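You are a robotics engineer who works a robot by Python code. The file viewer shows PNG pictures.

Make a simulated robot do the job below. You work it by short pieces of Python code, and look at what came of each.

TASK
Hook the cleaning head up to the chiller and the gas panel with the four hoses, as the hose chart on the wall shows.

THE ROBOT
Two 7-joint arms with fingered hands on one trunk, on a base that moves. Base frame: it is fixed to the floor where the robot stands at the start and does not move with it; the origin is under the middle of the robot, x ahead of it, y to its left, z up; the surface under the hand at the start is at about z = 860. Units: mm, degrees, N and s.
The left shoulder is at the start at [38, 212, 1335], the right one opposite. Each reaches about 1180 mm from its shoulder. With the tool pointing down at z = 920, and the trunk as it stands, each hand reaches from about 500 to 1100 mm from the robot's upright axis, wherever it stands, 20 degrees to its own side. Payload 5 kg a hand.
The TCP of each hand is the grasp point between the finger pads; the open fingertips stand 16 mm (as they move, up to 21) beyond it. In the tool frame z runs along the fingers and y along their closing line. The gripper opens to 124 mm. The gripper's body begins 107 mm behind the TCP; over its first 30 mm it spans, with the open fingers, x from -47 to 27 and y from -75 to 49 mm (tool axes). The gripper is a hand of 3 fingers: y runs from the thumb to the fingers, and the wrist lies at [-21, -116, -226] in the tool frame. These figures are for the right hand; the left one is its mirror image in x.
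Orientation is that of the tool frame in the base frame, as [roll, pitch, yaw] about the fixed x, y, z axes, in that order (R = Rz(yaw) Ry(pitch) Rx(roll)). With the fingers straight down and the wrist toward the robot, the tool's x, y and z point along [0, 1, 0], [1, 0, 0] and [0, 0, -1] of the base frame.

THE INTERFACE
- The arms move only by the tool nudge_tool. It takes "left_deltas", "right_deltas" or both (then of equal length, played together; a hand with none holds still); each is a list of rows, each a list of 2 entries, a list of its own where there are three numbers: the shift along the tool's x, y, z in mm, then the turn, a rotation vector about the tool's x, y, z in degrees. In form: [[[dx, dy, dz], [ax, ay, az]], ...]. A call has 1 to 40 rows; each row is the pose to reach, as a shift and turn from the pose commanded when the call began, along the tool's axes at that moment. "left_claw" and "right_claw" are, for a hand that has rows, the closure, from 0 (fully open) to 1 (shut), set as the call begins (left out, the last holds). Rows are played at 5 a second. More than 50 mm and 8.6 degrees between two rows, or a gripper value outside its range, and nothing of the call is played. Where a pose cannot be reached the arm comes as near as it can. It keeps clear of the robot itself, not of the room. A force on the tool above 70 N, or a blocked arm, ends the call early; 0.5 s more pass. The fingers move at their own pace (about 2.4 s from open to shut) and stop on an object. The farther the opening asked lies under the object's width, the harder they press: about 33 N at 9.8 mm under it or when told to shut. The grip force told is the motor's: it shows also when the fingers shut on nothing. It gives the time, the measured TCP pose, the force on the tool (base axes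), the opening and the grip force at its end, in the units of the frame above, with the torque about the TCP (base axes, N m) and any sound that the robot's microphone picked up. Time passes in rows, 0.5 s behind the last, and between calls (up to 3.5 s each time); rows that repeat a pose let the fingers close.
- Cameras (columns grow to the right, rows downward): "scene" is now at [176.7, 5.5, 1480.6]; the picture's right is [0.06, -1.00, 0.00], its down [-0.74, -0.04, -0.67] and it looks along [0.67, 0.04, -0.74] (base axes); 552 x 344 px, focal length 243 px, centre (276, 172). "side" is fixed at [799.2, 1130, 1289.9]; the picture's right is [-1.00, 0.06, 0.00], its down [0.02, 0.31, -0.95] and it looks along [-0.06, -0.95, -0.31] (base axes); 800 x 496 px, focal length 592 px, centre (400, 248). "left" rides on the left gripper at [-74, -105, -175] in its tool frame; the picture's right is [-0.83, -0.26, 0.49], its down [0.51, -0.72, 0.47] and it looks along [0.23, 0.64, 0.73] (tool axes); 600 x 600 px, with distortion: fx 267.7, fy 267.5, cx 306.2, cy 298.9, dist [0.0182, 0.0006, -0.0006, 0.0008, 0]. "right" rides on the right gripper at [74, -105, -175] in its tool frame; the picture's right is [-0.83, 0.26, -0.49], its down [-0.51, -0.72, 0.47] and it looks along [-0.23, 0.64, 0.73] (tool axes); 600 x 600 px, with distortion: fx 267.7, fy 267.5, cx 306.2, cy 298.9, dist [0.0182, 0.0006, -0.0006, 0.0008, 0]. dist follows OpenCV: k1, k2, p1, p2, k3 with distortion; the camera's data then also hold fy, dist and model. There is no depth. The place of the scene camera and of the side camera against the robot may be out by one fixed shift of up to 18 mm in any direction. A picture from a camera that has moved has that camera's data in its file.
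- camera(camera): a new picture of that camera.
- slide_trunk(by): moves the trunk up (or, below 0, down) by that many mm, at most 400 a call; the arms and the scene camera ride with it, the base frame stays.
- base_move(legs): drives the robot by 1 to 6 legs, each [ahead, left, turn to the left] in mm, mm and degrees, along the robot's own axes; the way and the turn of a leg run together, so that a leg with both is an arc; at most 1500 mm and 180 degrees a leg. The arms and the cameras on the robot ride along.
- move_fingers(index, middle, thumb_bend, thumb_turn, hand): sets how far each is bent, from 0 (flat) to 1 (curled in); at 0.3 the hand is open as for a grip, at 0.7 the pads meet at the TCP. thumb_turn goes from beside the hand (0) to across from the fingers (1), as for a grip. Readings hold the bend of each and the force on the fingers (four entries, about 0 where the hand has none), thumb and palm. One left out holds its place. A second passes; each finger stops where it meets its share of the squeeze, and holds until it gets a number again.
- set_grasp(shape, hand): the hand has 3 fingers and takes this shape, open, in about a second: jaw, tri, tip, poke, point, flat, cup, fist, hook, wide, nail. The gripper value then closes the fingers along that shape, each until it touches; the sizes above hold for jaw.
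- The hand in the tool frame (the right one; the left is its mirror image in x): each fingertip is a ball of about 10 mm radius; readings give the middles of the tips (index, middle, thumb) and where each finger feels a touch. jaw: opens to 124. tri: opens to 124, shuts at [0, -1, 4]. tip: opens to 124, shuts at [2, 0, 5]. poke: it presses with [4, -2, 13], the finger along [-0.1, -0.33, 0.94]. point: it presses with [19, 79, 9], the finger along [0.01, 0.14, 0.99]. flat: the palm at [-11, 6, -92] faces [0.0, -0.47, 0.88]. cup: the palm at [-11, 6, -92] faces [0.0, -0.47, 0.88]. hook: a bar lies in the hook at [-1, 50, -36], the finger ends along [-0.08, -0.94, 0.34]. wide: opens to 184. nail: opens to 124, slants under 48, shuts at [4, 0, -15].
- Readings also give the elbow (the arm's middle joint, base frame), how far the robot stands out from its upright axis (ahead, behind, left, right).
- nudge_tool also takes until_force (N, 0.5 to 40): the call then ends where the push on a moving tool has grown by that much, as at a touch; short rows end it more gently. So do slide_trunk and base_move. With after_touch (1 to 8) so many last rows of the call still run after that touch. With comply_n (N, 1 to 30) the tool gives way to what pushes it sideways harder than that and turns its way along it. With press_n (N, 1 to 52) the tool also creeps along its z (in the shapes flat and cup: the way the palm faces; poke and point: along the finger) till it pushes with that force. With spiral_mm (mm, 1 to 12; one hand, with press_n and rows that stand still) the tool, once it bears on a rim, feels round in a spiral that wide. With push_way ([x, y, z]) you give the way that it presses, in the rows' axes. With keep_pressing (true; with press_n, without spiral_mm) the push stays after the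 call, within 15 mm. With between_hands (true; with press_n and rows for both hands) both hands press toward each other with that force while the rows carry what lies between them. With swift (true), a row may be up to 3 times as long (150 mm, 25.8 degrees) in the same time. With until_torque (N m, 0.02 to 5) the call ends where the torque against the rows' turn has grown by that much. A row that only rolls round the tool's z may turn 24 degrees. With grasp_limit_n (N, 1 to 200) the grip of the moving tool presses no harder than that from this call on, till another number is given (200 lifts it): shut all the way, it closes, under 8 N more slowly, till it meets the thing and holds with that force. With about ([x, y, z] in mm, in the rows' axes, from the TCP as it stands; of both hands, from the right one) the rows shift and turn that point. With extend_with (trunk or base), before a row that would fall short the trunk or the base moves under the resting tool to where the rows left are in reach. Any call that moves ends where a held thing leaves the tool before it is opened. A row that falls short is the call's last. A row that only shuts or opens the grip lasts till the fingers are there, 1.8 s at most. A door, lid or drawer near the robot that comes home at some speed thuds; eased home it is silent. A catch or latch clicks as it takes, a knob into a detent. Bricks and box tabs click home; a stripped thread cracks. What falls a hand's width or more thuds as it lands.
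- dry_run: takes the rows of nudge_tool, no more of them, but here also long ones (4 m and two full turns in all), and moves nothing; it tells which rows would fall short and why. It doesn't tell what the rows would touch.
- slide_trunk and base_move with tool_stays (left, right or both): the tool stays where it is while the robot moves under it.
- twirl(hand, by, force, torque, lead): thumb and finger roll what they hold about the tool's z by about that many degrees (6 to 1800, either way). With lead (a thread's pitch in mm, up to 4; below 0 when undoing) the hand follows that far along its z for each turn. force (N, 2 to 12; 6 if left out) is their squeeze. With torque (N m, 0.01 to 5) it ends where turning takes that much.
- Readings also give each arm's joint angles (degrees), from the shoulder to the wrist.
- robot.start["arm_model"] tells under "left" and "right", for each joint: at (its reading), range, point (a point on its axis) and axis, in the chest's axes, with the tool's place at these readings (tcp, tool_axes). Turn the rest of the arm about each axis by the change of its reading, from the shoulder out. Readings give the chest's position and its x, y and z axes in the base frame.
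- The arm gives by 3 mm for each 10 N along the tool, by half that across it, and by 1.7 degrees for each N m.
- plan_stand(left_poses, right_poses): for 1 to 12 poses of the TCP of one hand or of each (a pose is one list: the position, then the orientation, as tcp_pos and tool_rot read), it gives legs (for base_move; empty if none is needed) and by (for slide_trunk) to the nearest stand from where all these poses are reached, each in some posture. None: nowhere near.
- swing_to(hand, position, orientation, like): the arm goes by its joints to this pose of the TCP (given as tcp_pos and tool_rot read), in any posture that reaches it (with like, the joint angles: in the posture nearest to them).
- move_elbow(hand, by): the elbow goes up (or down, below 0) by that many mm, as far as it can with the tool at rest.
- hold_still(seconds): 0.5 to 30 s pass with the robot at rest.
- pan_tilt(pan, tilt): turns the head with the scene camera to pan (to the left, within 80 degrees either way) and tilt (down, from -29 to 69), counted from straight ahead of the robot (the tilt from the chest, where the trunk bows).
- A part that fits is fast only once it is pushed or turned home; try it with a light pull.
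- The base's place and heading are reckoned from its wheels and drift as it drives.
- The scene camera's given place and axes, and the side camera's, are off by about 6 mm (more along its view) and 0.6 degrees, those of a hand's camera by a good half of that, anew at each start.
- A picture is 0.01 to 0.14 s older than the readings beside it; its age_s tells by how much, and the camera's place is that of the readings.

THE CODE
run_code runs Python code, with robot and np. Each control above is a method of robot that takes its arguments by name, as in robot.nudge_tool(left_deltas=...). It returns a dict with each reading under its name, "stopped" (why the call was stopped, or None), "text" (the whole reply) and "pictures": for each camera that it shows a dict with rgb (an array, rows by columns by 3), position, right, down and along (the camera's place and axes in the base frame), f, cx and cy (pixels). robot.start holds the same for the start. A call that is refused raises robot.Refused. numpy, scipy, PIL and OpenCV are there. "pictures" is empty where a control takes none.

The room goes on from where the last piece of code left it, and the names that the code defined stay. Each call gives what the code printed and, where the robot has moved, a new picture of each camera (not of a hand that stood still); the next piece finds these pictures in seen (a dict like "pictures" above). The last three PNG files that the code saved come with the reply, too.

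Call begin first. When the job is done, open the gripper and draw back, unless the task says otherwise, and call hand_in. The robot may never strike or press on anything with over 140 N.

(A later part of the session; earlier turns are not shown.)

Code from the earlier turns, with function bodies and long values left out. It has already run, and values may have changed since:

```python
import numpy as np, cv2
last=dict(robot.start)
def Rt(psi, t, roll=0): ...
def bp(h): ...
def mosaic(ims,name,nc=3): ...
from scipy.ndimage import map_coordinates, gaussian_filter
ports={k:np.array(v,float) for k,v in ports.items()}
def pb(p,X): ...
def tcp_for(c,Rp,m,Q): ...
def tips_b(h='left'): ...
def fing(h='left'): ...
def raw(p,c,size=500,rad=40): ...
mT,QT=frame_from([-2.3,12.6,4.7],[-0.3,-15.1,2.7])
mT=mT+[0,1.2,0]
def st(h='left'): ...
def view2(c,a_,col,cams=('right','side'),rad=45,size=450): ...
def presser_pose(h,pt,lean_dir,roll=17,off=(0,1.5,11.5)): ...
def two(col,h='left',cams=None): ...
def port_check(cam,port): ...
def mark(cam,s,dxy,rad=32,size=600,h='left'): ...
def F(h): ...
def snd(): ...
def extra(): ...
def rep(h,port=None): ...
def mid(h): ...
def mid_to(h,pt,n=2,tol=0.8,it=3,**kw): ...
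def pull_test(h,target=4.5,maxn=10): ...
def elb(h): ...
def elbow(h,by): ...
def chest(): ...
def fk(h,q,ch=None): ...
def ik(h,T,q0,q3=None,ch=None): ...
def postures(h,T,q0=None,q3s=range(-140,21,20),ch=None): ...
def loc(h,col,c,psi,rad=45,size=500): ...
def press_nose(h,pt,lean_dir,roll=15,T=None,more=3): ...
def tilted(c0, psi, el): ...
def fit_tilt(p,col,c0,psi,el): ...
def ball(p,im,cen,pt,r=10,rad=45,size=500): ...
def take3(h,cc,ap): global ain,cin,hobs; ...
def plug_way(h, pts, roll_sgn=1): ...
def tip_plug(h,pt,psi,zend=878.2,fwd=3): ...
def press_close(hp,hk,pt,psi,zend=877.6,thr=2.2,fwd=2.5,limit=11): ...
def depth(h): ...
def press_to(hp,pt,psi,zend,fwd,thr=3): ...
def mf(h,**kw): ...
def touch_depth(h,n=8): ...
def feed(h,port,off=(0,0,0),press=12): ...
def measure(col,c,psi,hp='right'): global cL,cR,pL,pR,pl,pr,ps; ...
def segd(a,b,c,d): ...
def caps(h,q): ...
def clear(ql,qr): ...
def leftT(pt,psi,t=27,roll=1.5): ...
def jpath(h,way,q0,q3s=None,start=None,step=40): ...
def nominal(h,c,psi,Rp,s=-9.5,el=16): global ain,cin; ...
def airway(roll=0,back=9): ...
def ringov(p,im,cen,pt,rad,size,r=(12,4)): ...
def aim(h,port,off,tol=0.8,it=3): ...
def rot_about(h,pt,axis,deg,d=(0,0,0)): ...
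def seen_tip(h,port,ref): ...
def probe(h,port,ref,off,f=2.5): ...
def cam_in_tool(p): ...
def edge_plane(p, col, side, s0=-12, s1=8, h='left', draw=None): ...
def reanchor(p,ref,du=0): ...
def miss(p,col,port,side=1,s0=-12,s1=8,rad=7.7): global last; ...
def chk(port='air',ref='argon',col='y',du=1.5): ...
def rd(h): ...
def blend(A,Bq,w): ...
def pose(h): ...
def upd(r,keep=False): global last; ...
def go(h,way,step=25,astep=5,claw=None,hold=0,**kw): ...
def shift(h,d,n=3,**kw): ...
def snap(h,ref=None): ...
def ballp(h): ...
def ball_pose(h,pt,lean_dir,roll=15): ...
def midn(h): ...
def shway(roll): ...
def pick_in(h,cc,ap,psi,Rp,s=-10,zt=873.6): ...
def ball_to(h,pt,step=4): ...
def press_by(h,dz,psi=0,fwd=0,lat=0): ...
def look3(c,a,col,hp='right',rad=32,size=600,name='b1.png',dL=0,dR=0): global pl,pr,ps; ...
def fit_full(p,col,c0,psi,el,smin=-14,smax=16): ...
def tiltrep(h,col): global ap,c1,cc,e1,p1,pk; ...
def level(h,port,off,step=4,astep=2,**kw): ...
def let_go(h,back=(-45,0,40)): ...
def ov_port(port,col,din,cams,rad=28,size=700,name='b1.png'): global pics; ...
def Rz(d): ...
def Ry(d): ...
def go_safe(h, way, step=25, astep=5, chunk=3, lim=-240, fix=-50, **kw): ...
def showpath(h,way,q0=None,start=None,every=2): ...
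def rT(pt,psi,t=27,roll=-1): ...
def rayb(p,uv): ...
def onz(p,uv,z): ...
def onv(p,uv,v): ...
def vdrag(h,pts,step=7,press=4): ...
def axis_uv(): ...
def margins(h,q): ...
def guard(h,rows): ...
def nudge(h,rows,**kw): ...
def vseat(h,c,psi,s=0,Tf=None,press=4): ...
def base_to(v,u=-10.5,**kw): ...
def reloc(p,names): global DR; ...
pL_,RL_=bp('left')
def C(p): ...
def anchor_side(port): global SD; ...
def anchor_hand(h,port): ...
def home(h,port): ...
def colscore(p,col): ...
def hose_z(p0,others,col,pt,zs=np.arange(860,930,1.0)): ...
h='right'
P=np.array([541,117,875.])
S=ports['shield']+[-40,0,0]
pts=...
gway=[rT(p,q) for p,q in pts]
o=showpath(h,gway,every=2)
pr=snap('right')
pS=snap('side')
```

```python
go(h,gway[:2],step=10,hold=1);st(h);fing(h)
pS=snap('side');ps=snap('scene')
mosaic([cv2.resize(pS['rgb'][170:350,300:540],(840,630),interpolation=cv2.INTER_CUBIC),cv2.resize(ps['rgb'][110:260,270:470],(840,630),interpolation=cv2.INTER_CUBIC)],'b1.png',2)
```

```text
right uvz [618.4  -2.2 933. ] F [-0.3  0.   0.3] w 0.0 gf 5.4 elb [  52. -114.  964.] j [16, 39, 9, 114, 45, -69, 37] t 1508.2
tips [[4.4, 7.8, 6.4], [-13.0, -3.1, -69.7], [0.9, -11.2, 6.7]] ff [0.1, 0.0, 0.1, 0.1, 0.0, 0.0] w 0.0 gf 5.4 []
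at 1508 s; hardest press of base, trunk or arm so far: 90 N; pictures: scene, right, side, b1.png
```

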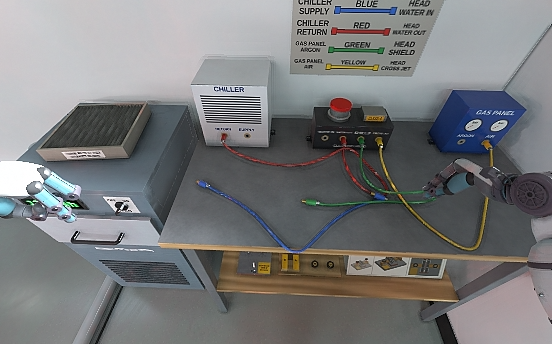

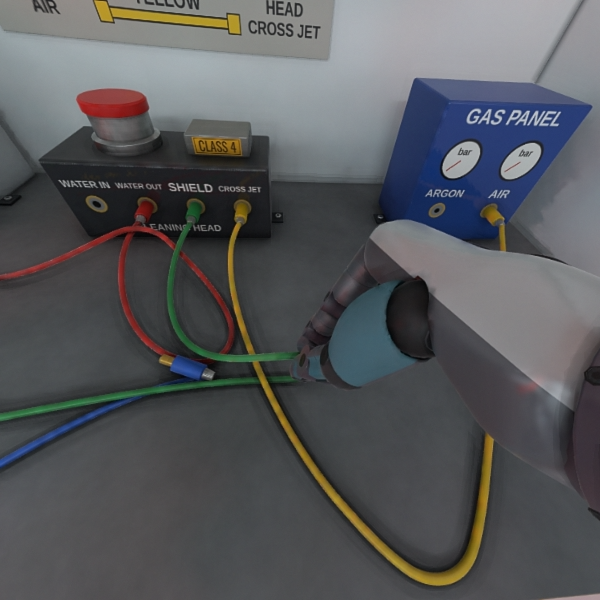

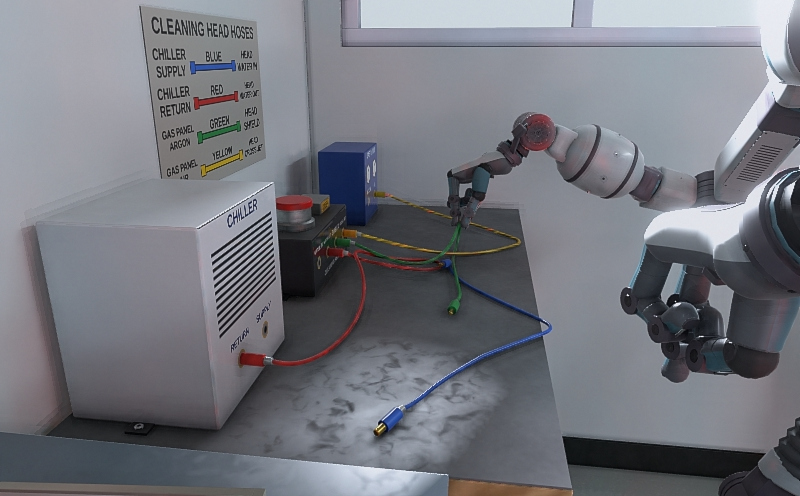

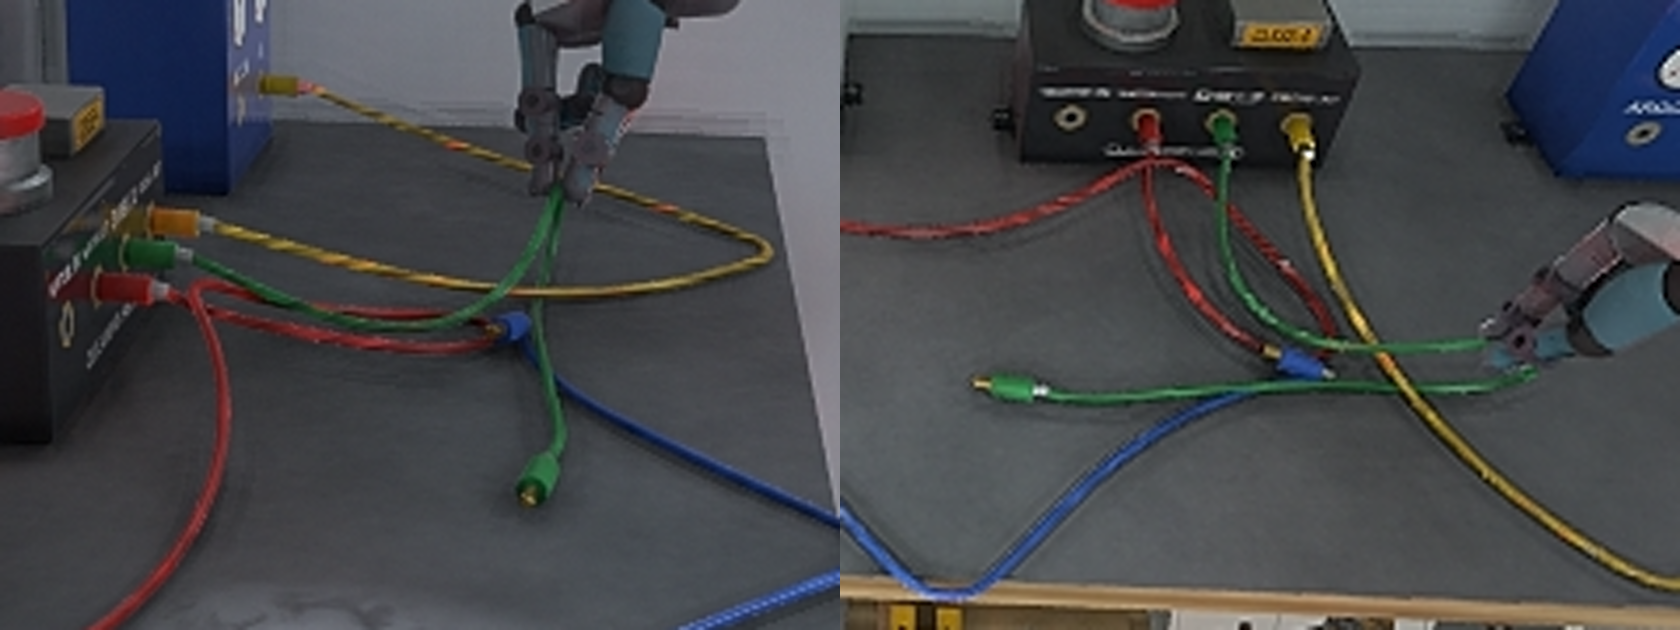

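```python
def two(name='b1.png',sb=(120,350,280,587),cb=(90,280,260,513)):
    pS=snap('side');ps=snap('scene')
    mosaic([cv2.resize(pS['rgb'][sb[0]:sb[1],sb[2]:sb[3]],(840,630),interpolation=cv2.INTER_CUBIC),cv2.resize(ps['rgb'][cb[0]:cb[1],cb[2]:cb[3]],(840,630),interpolation=cv2.INTER_CUBIC)],name,2)
go(h,[rT([690,-105,975],72),rT([735,-115,1050],68)],step=10,hold=1);st(h);fing(h);print(np.linalg.norm(mid(h)-S))
two(cb=(90,280,299,552))
```

```text
right uvz [ 732.8 -117.3 1052. ] F [-1.2  0.8 -0.6] w 0.0 gf 5.0 elb [ 179. -156. 1040.] j [39, 45, 5, 97, 49, -76, 37] t 1513.3
tips [[4.4, 7.8, 6.4], [-13.0, -3.1, -69.7], [0.9, -11.2, 6.7]] ff [0.0, 0.0, 0.0, 0.1, 0.1, 0.1] w 0.0 gf 5.0 []
300.42035089957415
at 1513 s; hardest press of base, trunk or arm so far: 90 N; pictures: scene, right, side, b1.png
```

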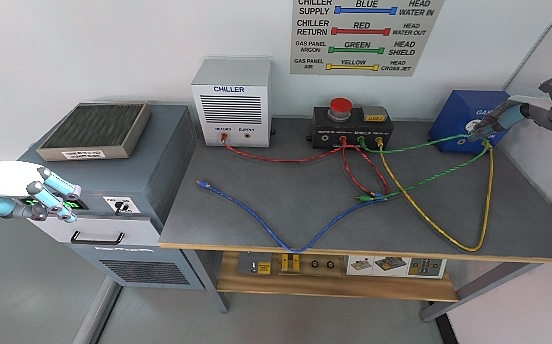

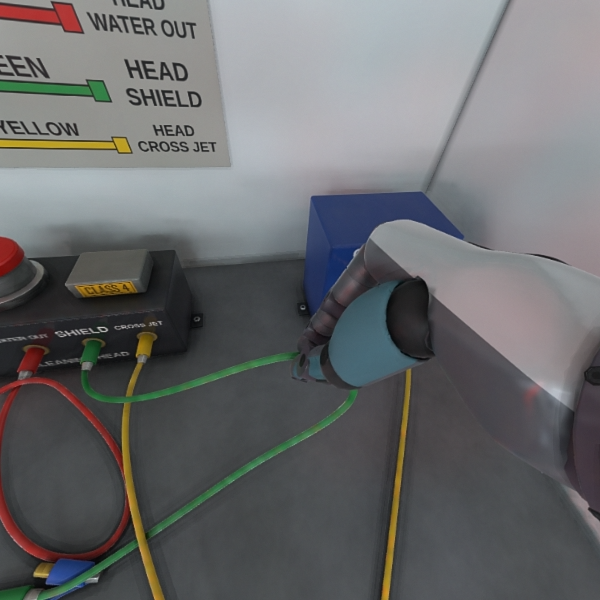

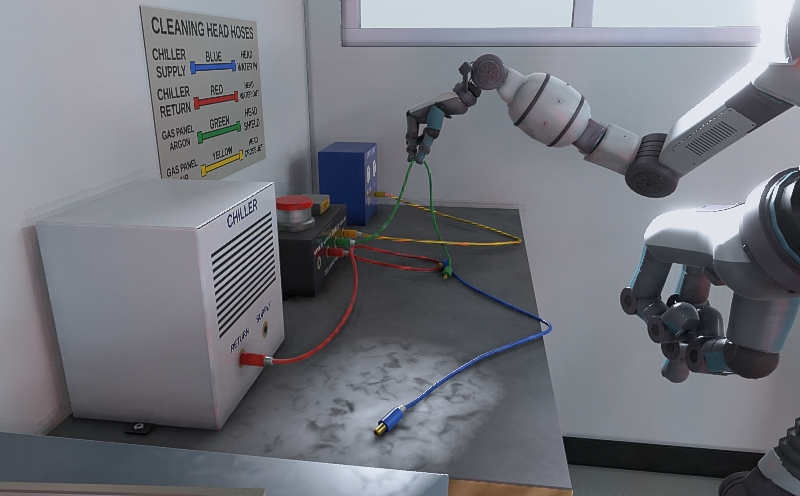

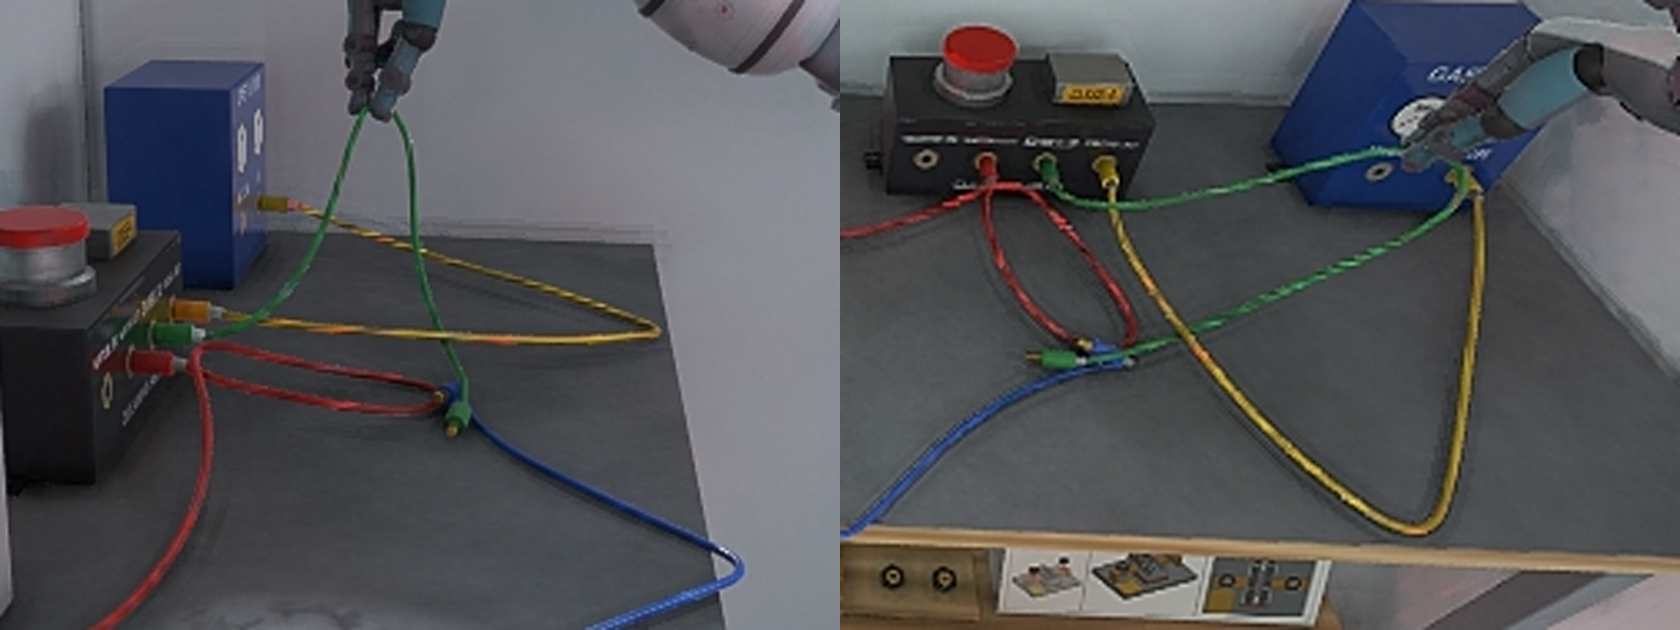

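```python
Pn=np.array([795,-75,1145.]);print(np.linalg.norm(Pn-S))
go(h,[rT([770,-100,1100],62),rT(Pn,55)],step=8,hold=1,until_force=4);st(h);fing(h);print(np.linalg.norm(mid(h)-S))
two(sb=(80,310,280,587),cb=(70,260,299,552))
```

```text
317.6896534298726
STOPPED stopped in row 16 (right hand): the force on the tool changed by as much as was asked; the commanded pose now 
right uvz [ 788.8  -80.6 1137.8] F [-0.4  2.4 -3.7] w 0.0 gf 12.0 elb [ 261. -131. 1068.] j [53, 42, -4, 97, 36, -85, 52] t 1518.7
tips [[3.1, 7.1, 6.1], [-12.3, -3.1, -71.1], [0.9, -12.0, 5.3]] ff [0.1, 0.0, 0.0, 0.0, 0.1, 0.0] w 0.0 gf 12.0 []
310.59782127112624
at 1519 s; hardest press of base, trunk or arm so far: 90 N; pictures: scene, right, side, b1.png
```

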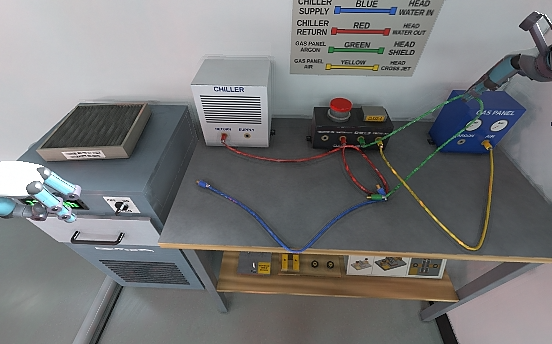

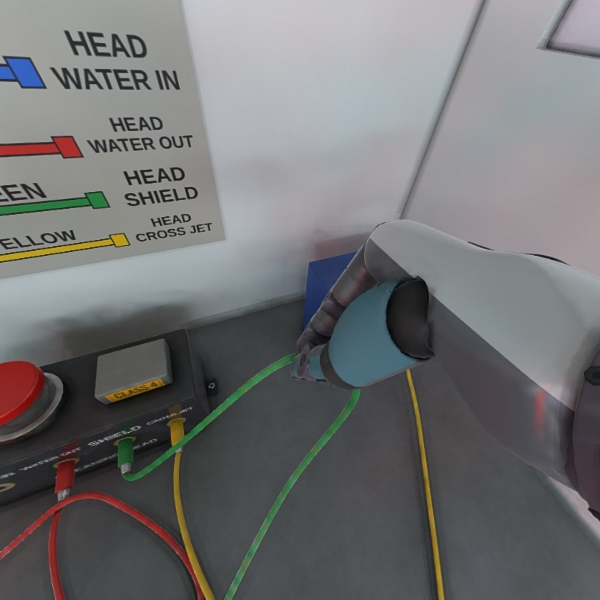

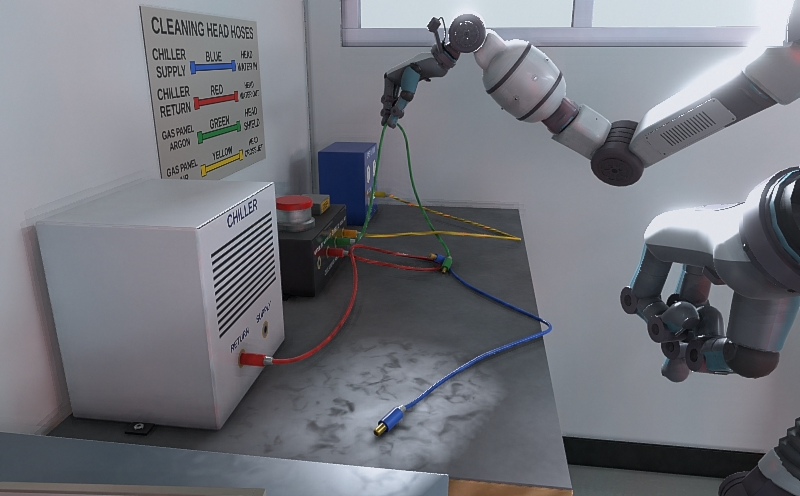

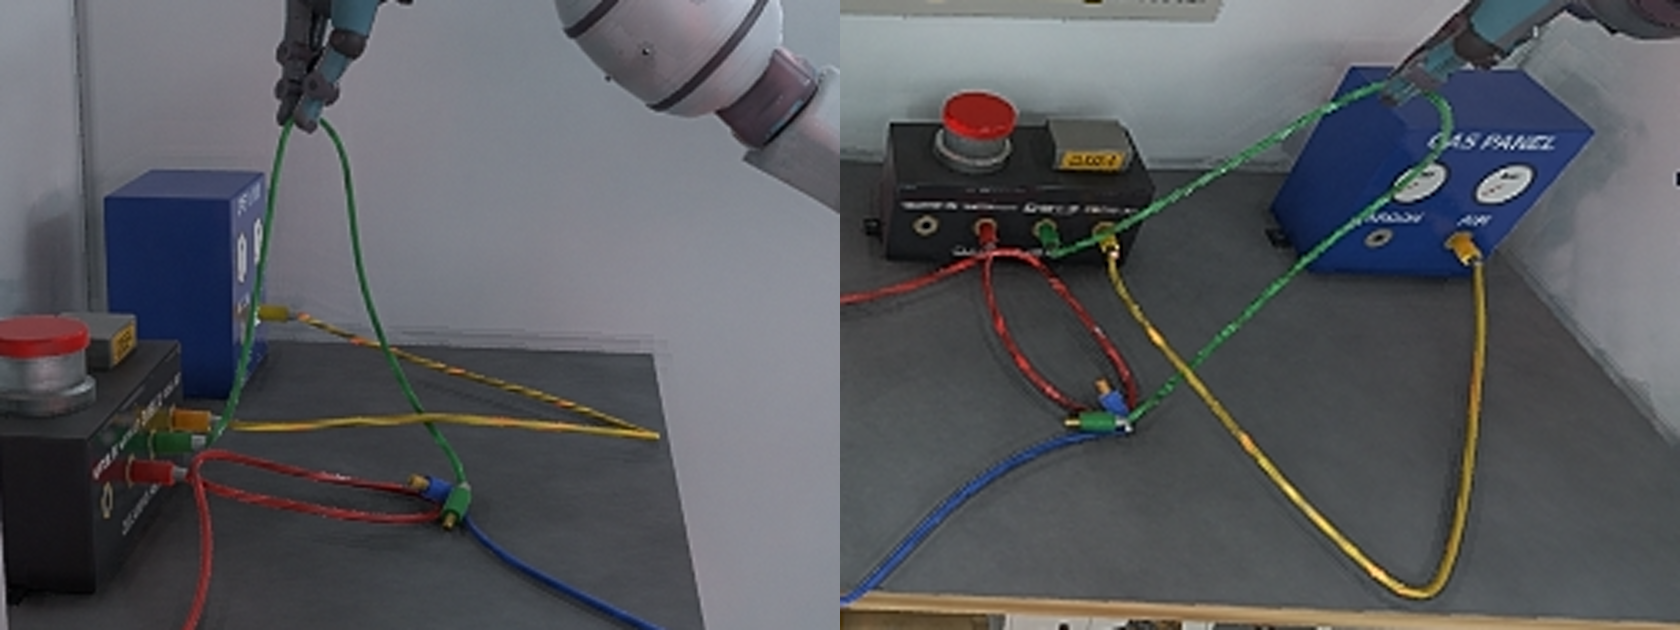

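```python
d=(S-mid(h));shift(h,d/np.linalg.norm(d)*8,n=1,step=4);st(h);fing(h)
def trace(p0,others,col,pix,trange=(200,1500)):
    # 3D points for pixels of p0 that lie on a hose, by matching in other views
    out=[]
    for uv in pix:
        o,d=rayb(p0,uv);d/=np.linalg.norm(d);ts=np.arange(*trange,1.0);Pp=o+ts[:,None]*d;sc=[]
        for q in others:
            s=cv2.GaussianBlur(np.clip(colscore(q,col),0,25).astype(np.float32),(0,0),1.0);sc.append(map_coordinates(s,pb(C(q),Pp).T[::-1],order=1))
        s=np.prod(sc,0)**(1/len(sc));i=s.argmax();out.append((Pp[i],s[i]))
    return out
pS=snap('side');ps=snap('scene');pr=snap('right')
g=colscore(pS,'g');pix=[]
for y in range(140,250,12):
    xs=np.arange(398,455);row=g[y,xs];x=xs[row.argmax()];m=np.arange(x-2,x+3);w=np.clip(g[y,m],0,None);pix.append(((m*w).sum()/w.sum(),y))
tr=trace(pS,[ps,pr],'g',pix,(1150,1500))
for uv,(Pp,s) in zip(pix,tr): print(np.round(uv,1),Pp.round(),round(float(s),1))
```

```text
right uvz [ 789.9  -74.9 1132.5] F [ 0.2  1.6 -1.3] w 0.0 gf 12.1 elb [ 261. -128. 1064.] j [53, 41, -4, 97, 35, -85, 53] t 1519.4
tips [[3.1, 7.1, 6.1], [-12.3, -3.1, -71.1], [0.9, -12.0, 5.3]] ff [0.0, 0.1, 0.1, 0.0, 0.1, 0.0] w 0.0 gf 12.1 []
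[404.1 140. ] [ 762. -118. 1088.] 8.4
[406. 152.] [ 756. -110. 1061.] 16.9
[407.3 164. ] [ 751.  -96. 1035.] 16.6
[408.8 176. ] [ 745.  -77. 1011.] 17.8
[411.7 188. ] [735. -55. 987.] 19.6
[415.9 200. ] [723. -32. 965.] 20.6
[421.8 212. ] [706.  -8. 944.] 18.3
[428.8 224. ] [688.  17. 924.] 18.2
[437.3 236. ] [667.  35. 902.] 0.2
[445.9 248. ] [638. 177. 922.] 0.0
at 1519 s; hardest press of base, trunk or arm so far: 90 N; pictures: scene, right, side
```

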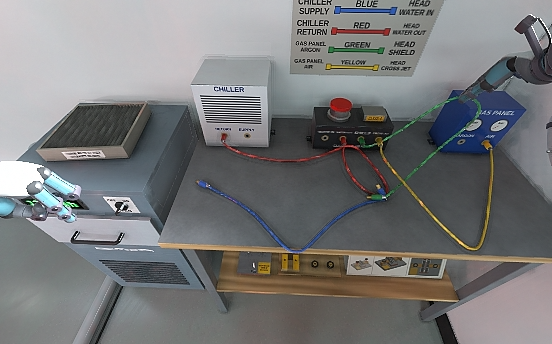

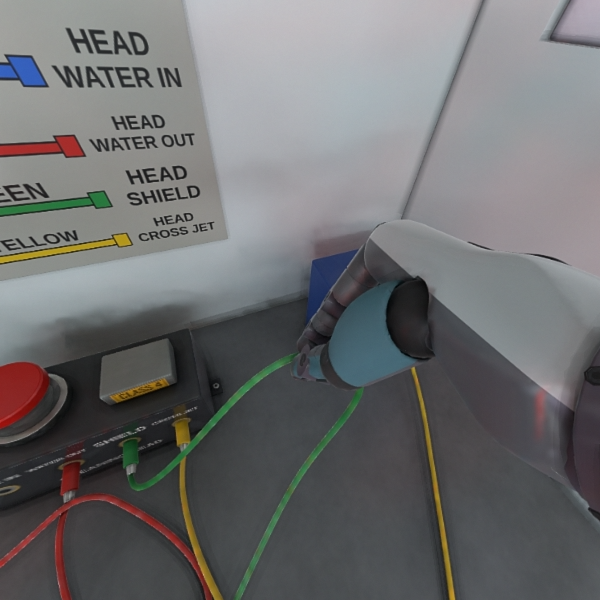

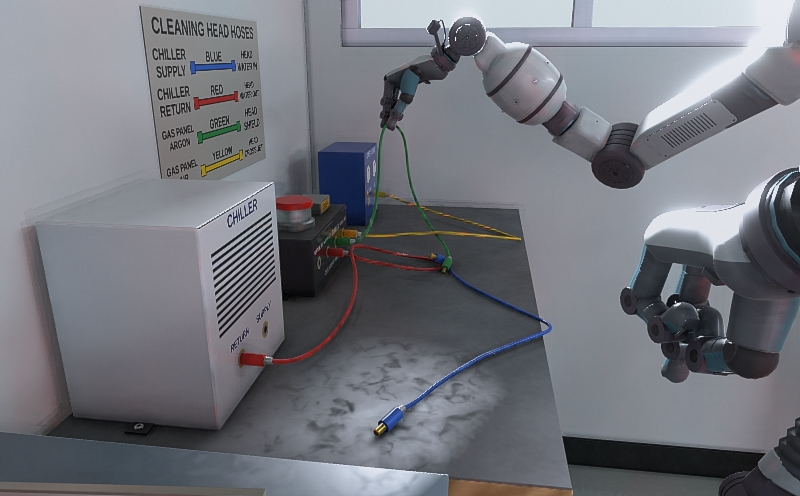

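```python
def lT(pt,psi,t=27,roll=1.5): return tcp_for(pt,Rt(psi+180,-t,roll),mT,QT)
Q=np.array([720,-28,961.])
cp,cR_=chest()
def trial(dv,psiR,psiL,tL):
    sh=np.array([0,dv,0.]);ch=(cp+sh,cR_)
    qr=np.array(last['right_joint angles']);Pm=mid('right')
    for k in np.linspace(0,1,5): qr,er=ik('right',rT(Pm-sh*k,55+(psiR-55)*k),qr)
    best=[]
    for q3 in (-80,-60,-40,-20,0,20,40,60):
        ql,el=ik('left',lT(Q-sh,psiL,tL),np.array([50,0,q3,80,0,-70,-60.]),q3)
        if el<1.5: best.append((round(clear(ql,qr)),ql.round().astype(int).tolist(),(fk('left',ql)[2][3]+sh).round(),margins('left',ql)['hip'],margins('left',ql)['bench']))
    print(dv,psiR,psiL,tL,'right',qr.round().astype(int).tolist(),round(er,1),(fk('right',qr)[2][3]+sh).round())
    for b in best: print('    ',b)
trial(0,100,-75,40);trial(-180,100,-75,40);trial(-180,100,-90,45)
```

```text
0 100 -75 40 right [62, 41, -3, 76, 67, -88, 3] 0.0 [ 305. -126. 1107.]
     (82, [77, -7, -80, 75, 12, -69, 121], array([ 440.,  513., 1109.]), 268, 140)
     (82, [62, -13, -60, 75, -3, -70, 102], array([ 366.,  473., 1023.]), 187, 80)
     (82, [50, -22, -43, 75, -17, -68, 86], array([287., 409., 985.]), 102, 82)
     (82, [50, -22, -43, 75, -17, -68, 86], array([286., 409., 985.]), 101, 82)
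     (82, [50, -22, -43, 75, -17, -68, 86], array([286., 409., 984.]), 101, 82)
     (83, [50, -22, -43, 75, -17, -68, 85], array([286., 409., 984.]), 101, 82)
-180 100 -75 40 right [60, 34, -11, 91, 59, -86, 21] 0.0 [ 323. -255. 1069.]
     (82, [77, 14, -80, 97, 16, -70, 121], array([ 442.,  513., 1103.]), 316, 134)
     (82, [60, 8, -60, 97, 7, -73, 102], array([ 372.,  469., 1000.]), 256, 57)
     (82, [45, -4, -40, 97, -5, -74, 79], array([279., 371., 929.]), 129, 52)
     (82, [34, -22, -22, 97, -16, -70, 56], array([191., 240., 926.]), 7, 78)
     (82, [34, -22, -22, 97, -16, -70, 56], array([191., 240., 926.]), 7, 78)
     (82, [34, -22, -22, 97, -16, -70, 56], array([191., 240., 926.]), 7, 77)
     (82, [34, -22, -22, 97, -16, -70, 56], array([191., 240., 926.]), 7, 77)
     (82, [34, -22, -22, 97, -16, -70, 56], array([191., 240., 926.]), 7, 77)
-180 100 -90 45 right [60, 34, -11, 91, 59, -86, 21] 0.0 [ 323. -255. 1069.]
     (83, [77, 19, -80, 95, 24, -50, 110], array([ 437.,  553., 1111.]), 338, 140)
     (83, [62, 14, -60, 95, 21, -57, 90], array([ 377.,  514., 1014.]), 285, 66)
     (83, [48, 2, -40, 95, 16, -63, 69], array([301., 426., 939.]), 175, 41)
     (83, [37, -16, -20, 95, 7, -68, 44], array([219., 286., 919.]), 43, 55)
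     (83, [35, -22, -15, 95, 4, -68, 37], array([201., 244., 928.]), 17, 63)
     (83, [35, -22, -15, 95, 4, -68, 37], array([201., 244., 928.]), 17, 62)
     (83, [35, -22, -15, 95, 4, -68, 37], array([201., 244., 928.]), 17, 62)
     (83, [35, -22, -15, 95, 4, -68, 37], array([201., 244., 928.]), 17, 62)
at 1519 s; hardest press of base, trunk or arm so far: 90 N; pictures: none, as the robot has not moved
```

```python
TQ=lT(Q,-68,38);TQ0=(TQ[0]-70*TQ[1][:,2],TQ[1])
way=[(np.array([520,560,1060.]),Rz(55)@RL_),(TQ0[0]+[-40,150,20],TQ0[1]),TQ0,TQ]
o=showpath('left',way,every=3)
qr=np.array(last['right_joint angles']);Pm=mid('right')
print([round(clear(x[0],qr)) for x in o[-8:]],[margins('left',x[0]) for x in o[::6]])
qr2=jpath('right',[rT(Pm,85)],qr)[-1][0];print([round(clear(x[0],qr2)) for x in o[-8:]])
o3=showpath('left',[lT([720,-40,1170],-68,38)],q0=o[-1][0],start=TQ,every=2)
```

```text
[79, 102, -79, 121, 140, -47, -76] 0.0 tcp [ 432.  809. 1057.] elb [ -21. 1090. 1370.] wr [ 388.  976. 1245.]
[75, 95, -74, 132, 109, -29, -34] 0.0 tcp [ 470.  702. 1058.] elb [  30. 1093. 1347.] wr [ 389.  854. 1246.]
[75, 81, -70, 139, 56, -37, 28] 0.0 tcp [ 507.  596. 1060.] elb [ 133. 1080. 1286.] wr [ 394.  724. 1248.]
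[72, 62, -67, 138, 36, -58, 60] 0.0 tcp [ 545.  488. 1056.] elb [ 251. 1017. 1199.] wr [ 412.  606. 1238.]
[69, 43, -66, 132, 24, -74, 80] 0.0 tcp [ 583.  380. 1050.] elb [ 338.  912. 1119.] wr [ 434.  492. 1223.]
[67, 25, -65, 122, 15, -86, 97] 0.0 tcp [ 621.  272. 1044.] elb [ 387.  783. 1063.] wr [ 459.  372. 1212.]
[66, 9, -64, 108, 7, -92, 111] 0.0 tcp [ 659.  163. 1038.] elb [ 402.  649. 1034.] wr [ 486.  248. 1204.]
[69, -4, -67, 91, 4, -87, 113] 0.0 tcp [ 689.   51. 1023.] elb [ 413.  545. 1054.] wr [ 516.  136. 1189.]
[69, -13, -70, 72, 1, -77, 116] 0.0 tcp [719. -25. 963.] elb [ 400.  473. 1064.] wr [ 545.   60. 1129.]
[69, -13, -70, 72, 1, -77, 116] 0.0 tcp [719. -25. 963.] elb [ 400.  473. 1064.] wr [ 545.   60. 1129.]
[192, 156, 121, 86, 54, 26, 30, 42] [{'hip': 460, 'wall': 1300, 'bench': 320}, {'hip': 371, 'wall': 1089, 'bench': 300}, {'hip': 300, 'wall': 867, 'bench': 178}, {'hip': 259, 'wall': 620, 'bench': 75}, {'hip': 221, 'wall': 434, 'bench': 104}]
[241, 206, 173, 140, 106, 73, 68, 70]
[71, -13, -68, 74, 3, -80, 114] 0.0 tcp [719. -27. 998.] elb [ 408.  470. 1077.] wr [ 545.   58. 1164.]
[75, -14, -65, 76, 5, -85, 112] 0.0 tcp [ 719.  -31. 1068.] elb [ 422.  460. 1107.] wr [ 545.   54. 1234.]
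[79, -16, -62, 77, 8, -89, 110] 0.0 tcp [ 719.  -35. 1137.] elb [ 435.  447. 1141.] wr [ 545.   50. 1303.]
[82, -17, -61, 77, 9, -91, 109] 0.0 tcp [ 719.  -37. 1172.] elb [ 441.  440. 1160.] wr [ 545.   48. 1338.]
at 1519 s; hardest press of base, trunk or arm so far: 90 N; pictures: none, as the robot has not moved
```

```python
Pm=mid('right');d=S-Pm;Pm=Pm+d/np.linalg.norm(d)*12
go('right',[rT(Pm,85)],step=5,astep=3,until_force=4);st('right');fing('right')
upd(robot.set_grasp(shape='tip',hand='left'))
go('left',way[:2],step=35,astep=6,claw=0.76);st('left')
def tail():
    global pS,ps,pr
    pS=snap('side');ps=snap('scene');pr=snap('right')
two(sb=(80,310,280,587),cb=(70,260,299,552))
```

```text
right uvz [ 791.3  -64.4 1124.3] F [0.5 0.4 0.2] w 0.0 gf 12.7 elb [ 277. -131. 1088.] j [57, 42, -4, 86, 58, -82, 22] t 1521.9
tips [[3.1, 7.1, 6.1], [-12.3, -3.1, -71.1], [0.9, -12.0, 5.3]] ff [0.0, 0.1, 0.1, 0.0, 0.0, 0.0] w 0.0 gf 12.7 []
left uvz [ 658.1  163.3 1038.1] F [-0.4  1.   0.7] w 28.7 gf 0.0 elb [ 400.  645. 1031.] j [66, 8, -64, 108, 6, -93, 111] t 1527.9
at 1528 s; hardest press of base, trunk or arm so far: 90 N; pictures: scene, right, left, side, b1.png
```

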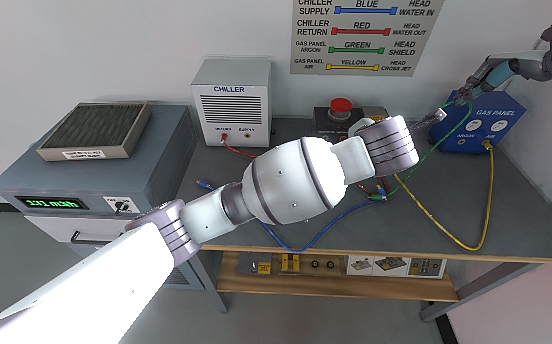

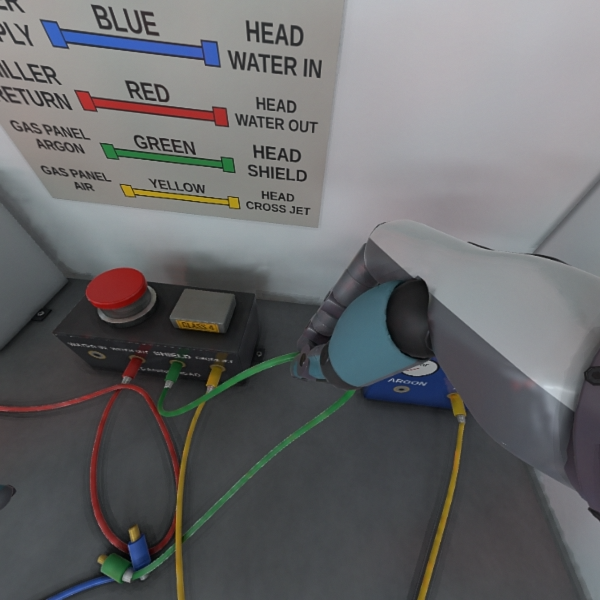

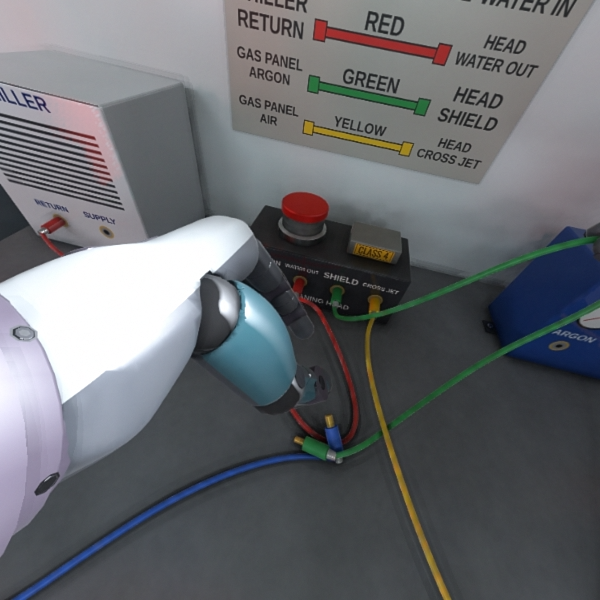

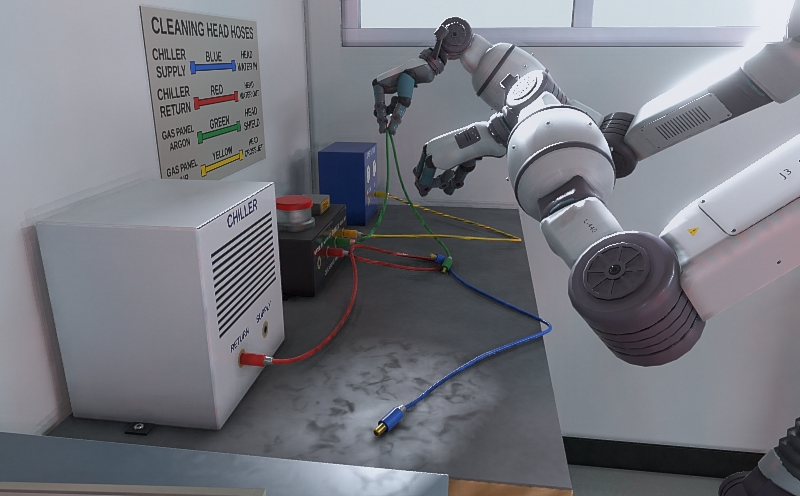

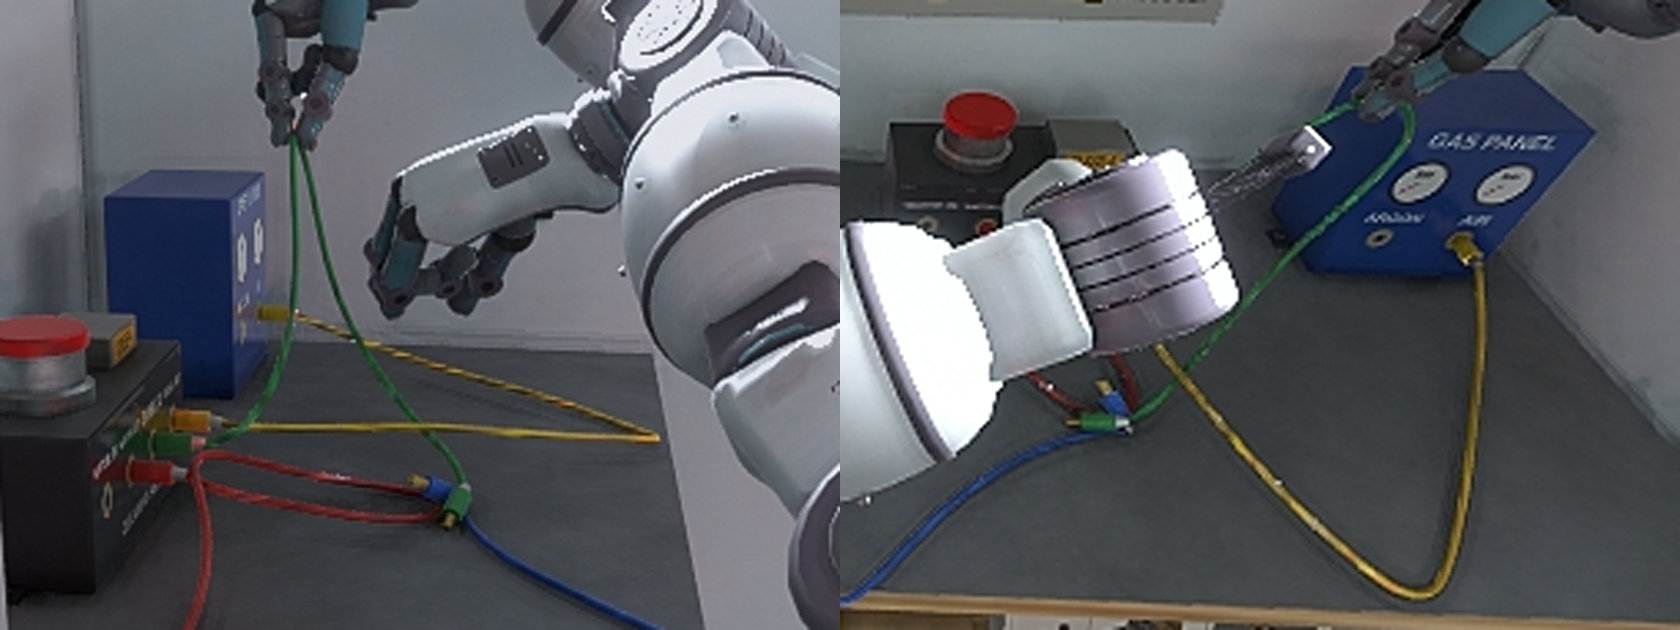

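```python
pS=snap('side');pr=snap('right');pl=snap('left')
g=colscore(pS,'g');pix=[]
for y in range(170,232,8):
    xs=np.arange(395,440);row=g[y,xs];x=xs[row.argmax()];m=np.arange(x-2,x+3);w=np.clip(g[y,m],0,None);pix.append(((m*w).sum()/w.sum(),y))
tr=trace(pS,[pl,pr],'g',pix,(1200,1450))
for uv,(Pp,s) in zip(pix,tr): print(np.round(uv,1),Pp.round(),round(float(s),1))
TP=np.array([p for p,s in tr if s>8]);TP=TP[np.argsort(TP[:,2])]
Q=np.array([np.interp(958,TP[:,2],TP[:,k]) for k in range(3)]);dq=np.array([np.interp(975,TP[:,2],TP[:,k])-np.interp(940,TP[:,2],TP[:,k]) for k in range(3)]);dq/=np.linalg.norm(dq)
print(Q,dq,np.degrees(np.arctan2(dq[1],dq[0])))
hq=np.degrees(np.arctan2(dq[1],dq[0]))-5
TQ=lT(Q,hq,38);TQ0=(TQ[0]-40*TQ[1][:,2],TQ[1])
o=jpath('left',[TQ0,TQ],last['left_joint angles']);print([round(clear(x[0],last['right_joint angles'])) for x in o],o[-1][0].round(),o[-1][1])
```

```text
[397.9 170. ] [ 770.  -77. 1024.] 24.7
[400.1 178. ] [ 763.  -64. 1008.] 24.6
[402.6 186. ] [755. -49. 993.] 24.9
[405.9 194. ] [746. -36. 977.] 24.7
[409.5 202. ] [736. -22. 962.] 24.7
[414.3 210. ] [723.  -8. 948.] 24.6
[419.9 218. ] [709.   9. 934.] 24.5
[425.8 226. ] [693.  25. 921.] 24.6
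[732.  -17.8 958. ] [ 0.5 -0.6  0.6] -50.15816325923644
[168, 135, 103, 75, 50, 48, 48] [ 69. -17. -69.  67.  -5. -85. 124.] 0.0001555659315272889
at 1528 s; hardest press of base, trunk or arm so far: 90 N; pictures: none, as the robot has not moved
```

```python
TQ=lT(Q,-62,38);TQ0=(TQ[0]-45*TQ[1][:,2],TQ[1])
go('left',[TQ0],step=20,hold=1);go('left',[(TQ[0]+1.0*TQ[1][:,2],TQ[1])],step=8,hold=2,until_force=4);st('left');print(mid('left'),clear(last['left_joint angles'],last['right_joint angles']))
pS=snap('side');pr=snap('right');pl=snap('left');m_=mid('left')
mosaic([ball(p,raw(p,m_,550,40),m_,m_,3,40,550) for p in (pl,pr,pS)],'b1.png',3)
```

```text
left uvz [731.2 -16.5 959.1] F [ 0.5  0.9 -0.4] w 28.7 gf 0.0 elb [ 454.  481. 1152.] j [83, -11, -88, 70, 17, -78, 136] t 1532.8
[732.7 -20.3 956.5] 68.55489998775602
at 1533 s; hardest press of base, trunk or arm so far: 90 N; pictures: scene, left, side, b1.png
```

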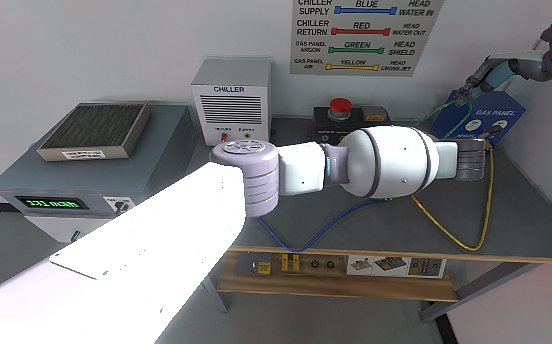

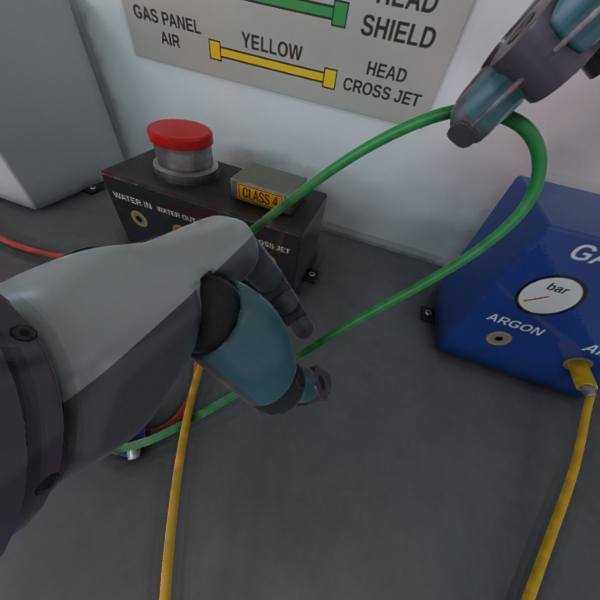

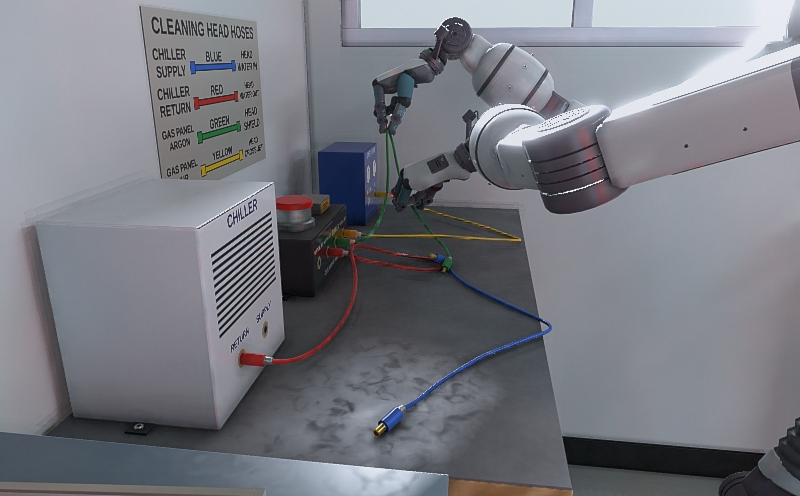

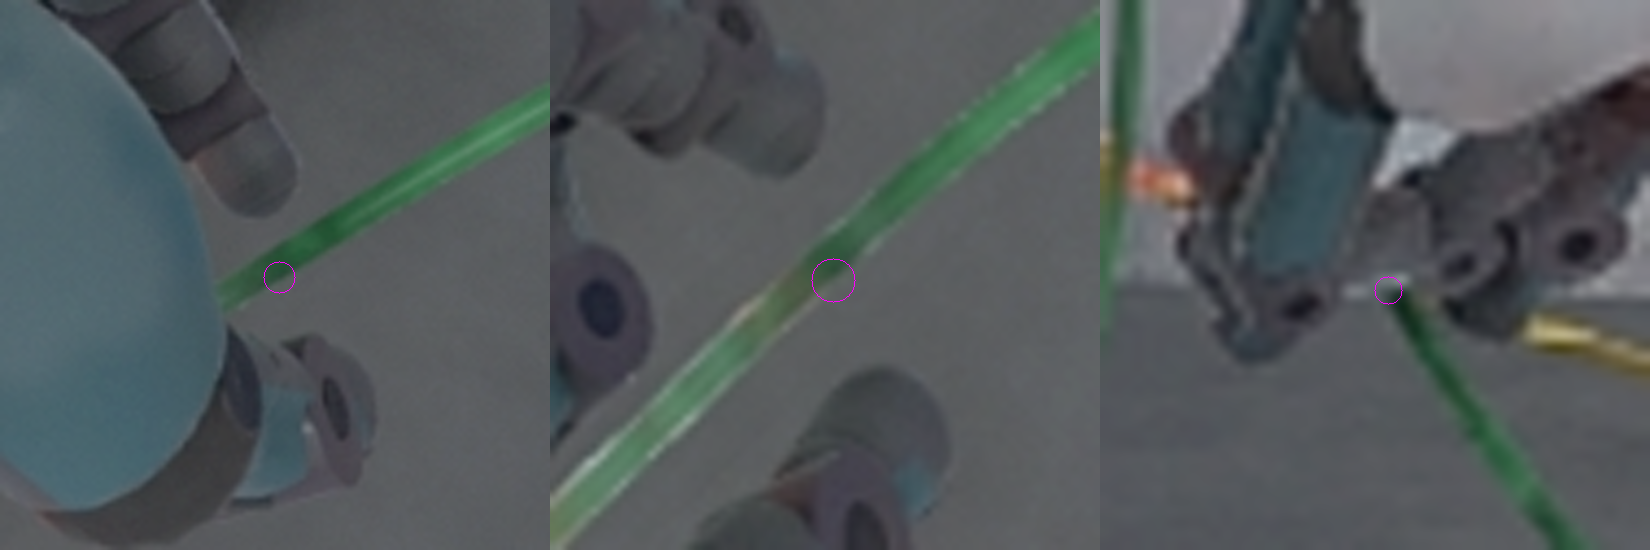

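```python
shift('left',[0,0,0],n=4,claw=1.0,grasp_limit_n=14);fing('left')
t=np.array(last['left_fingertips']);gap=np.linalg.norm(t[0]-t[2]);print('gap',gap)
pS=snap('side');pr=snap('right');pl=snap('left');m_=mid('left')
mosaic([raw(p,m_,500,40) for p in (pl,pr,pS)],'b2.png',3)
```

```text
tips [[-5.5, 8.1, 6.3], [12.7, -5.3, -67.0], [-1.3, -10.2, 4.1]] ff [0.0, 0.0, 0.0, 0.1, 0.1, 0.1] w 0.4 gf 13.8 []
gap 18.90423233035396
at 1535 s; hardest press of base, trunk or arm so far: 90 N; pictures: scene, left, side, b2.png
```

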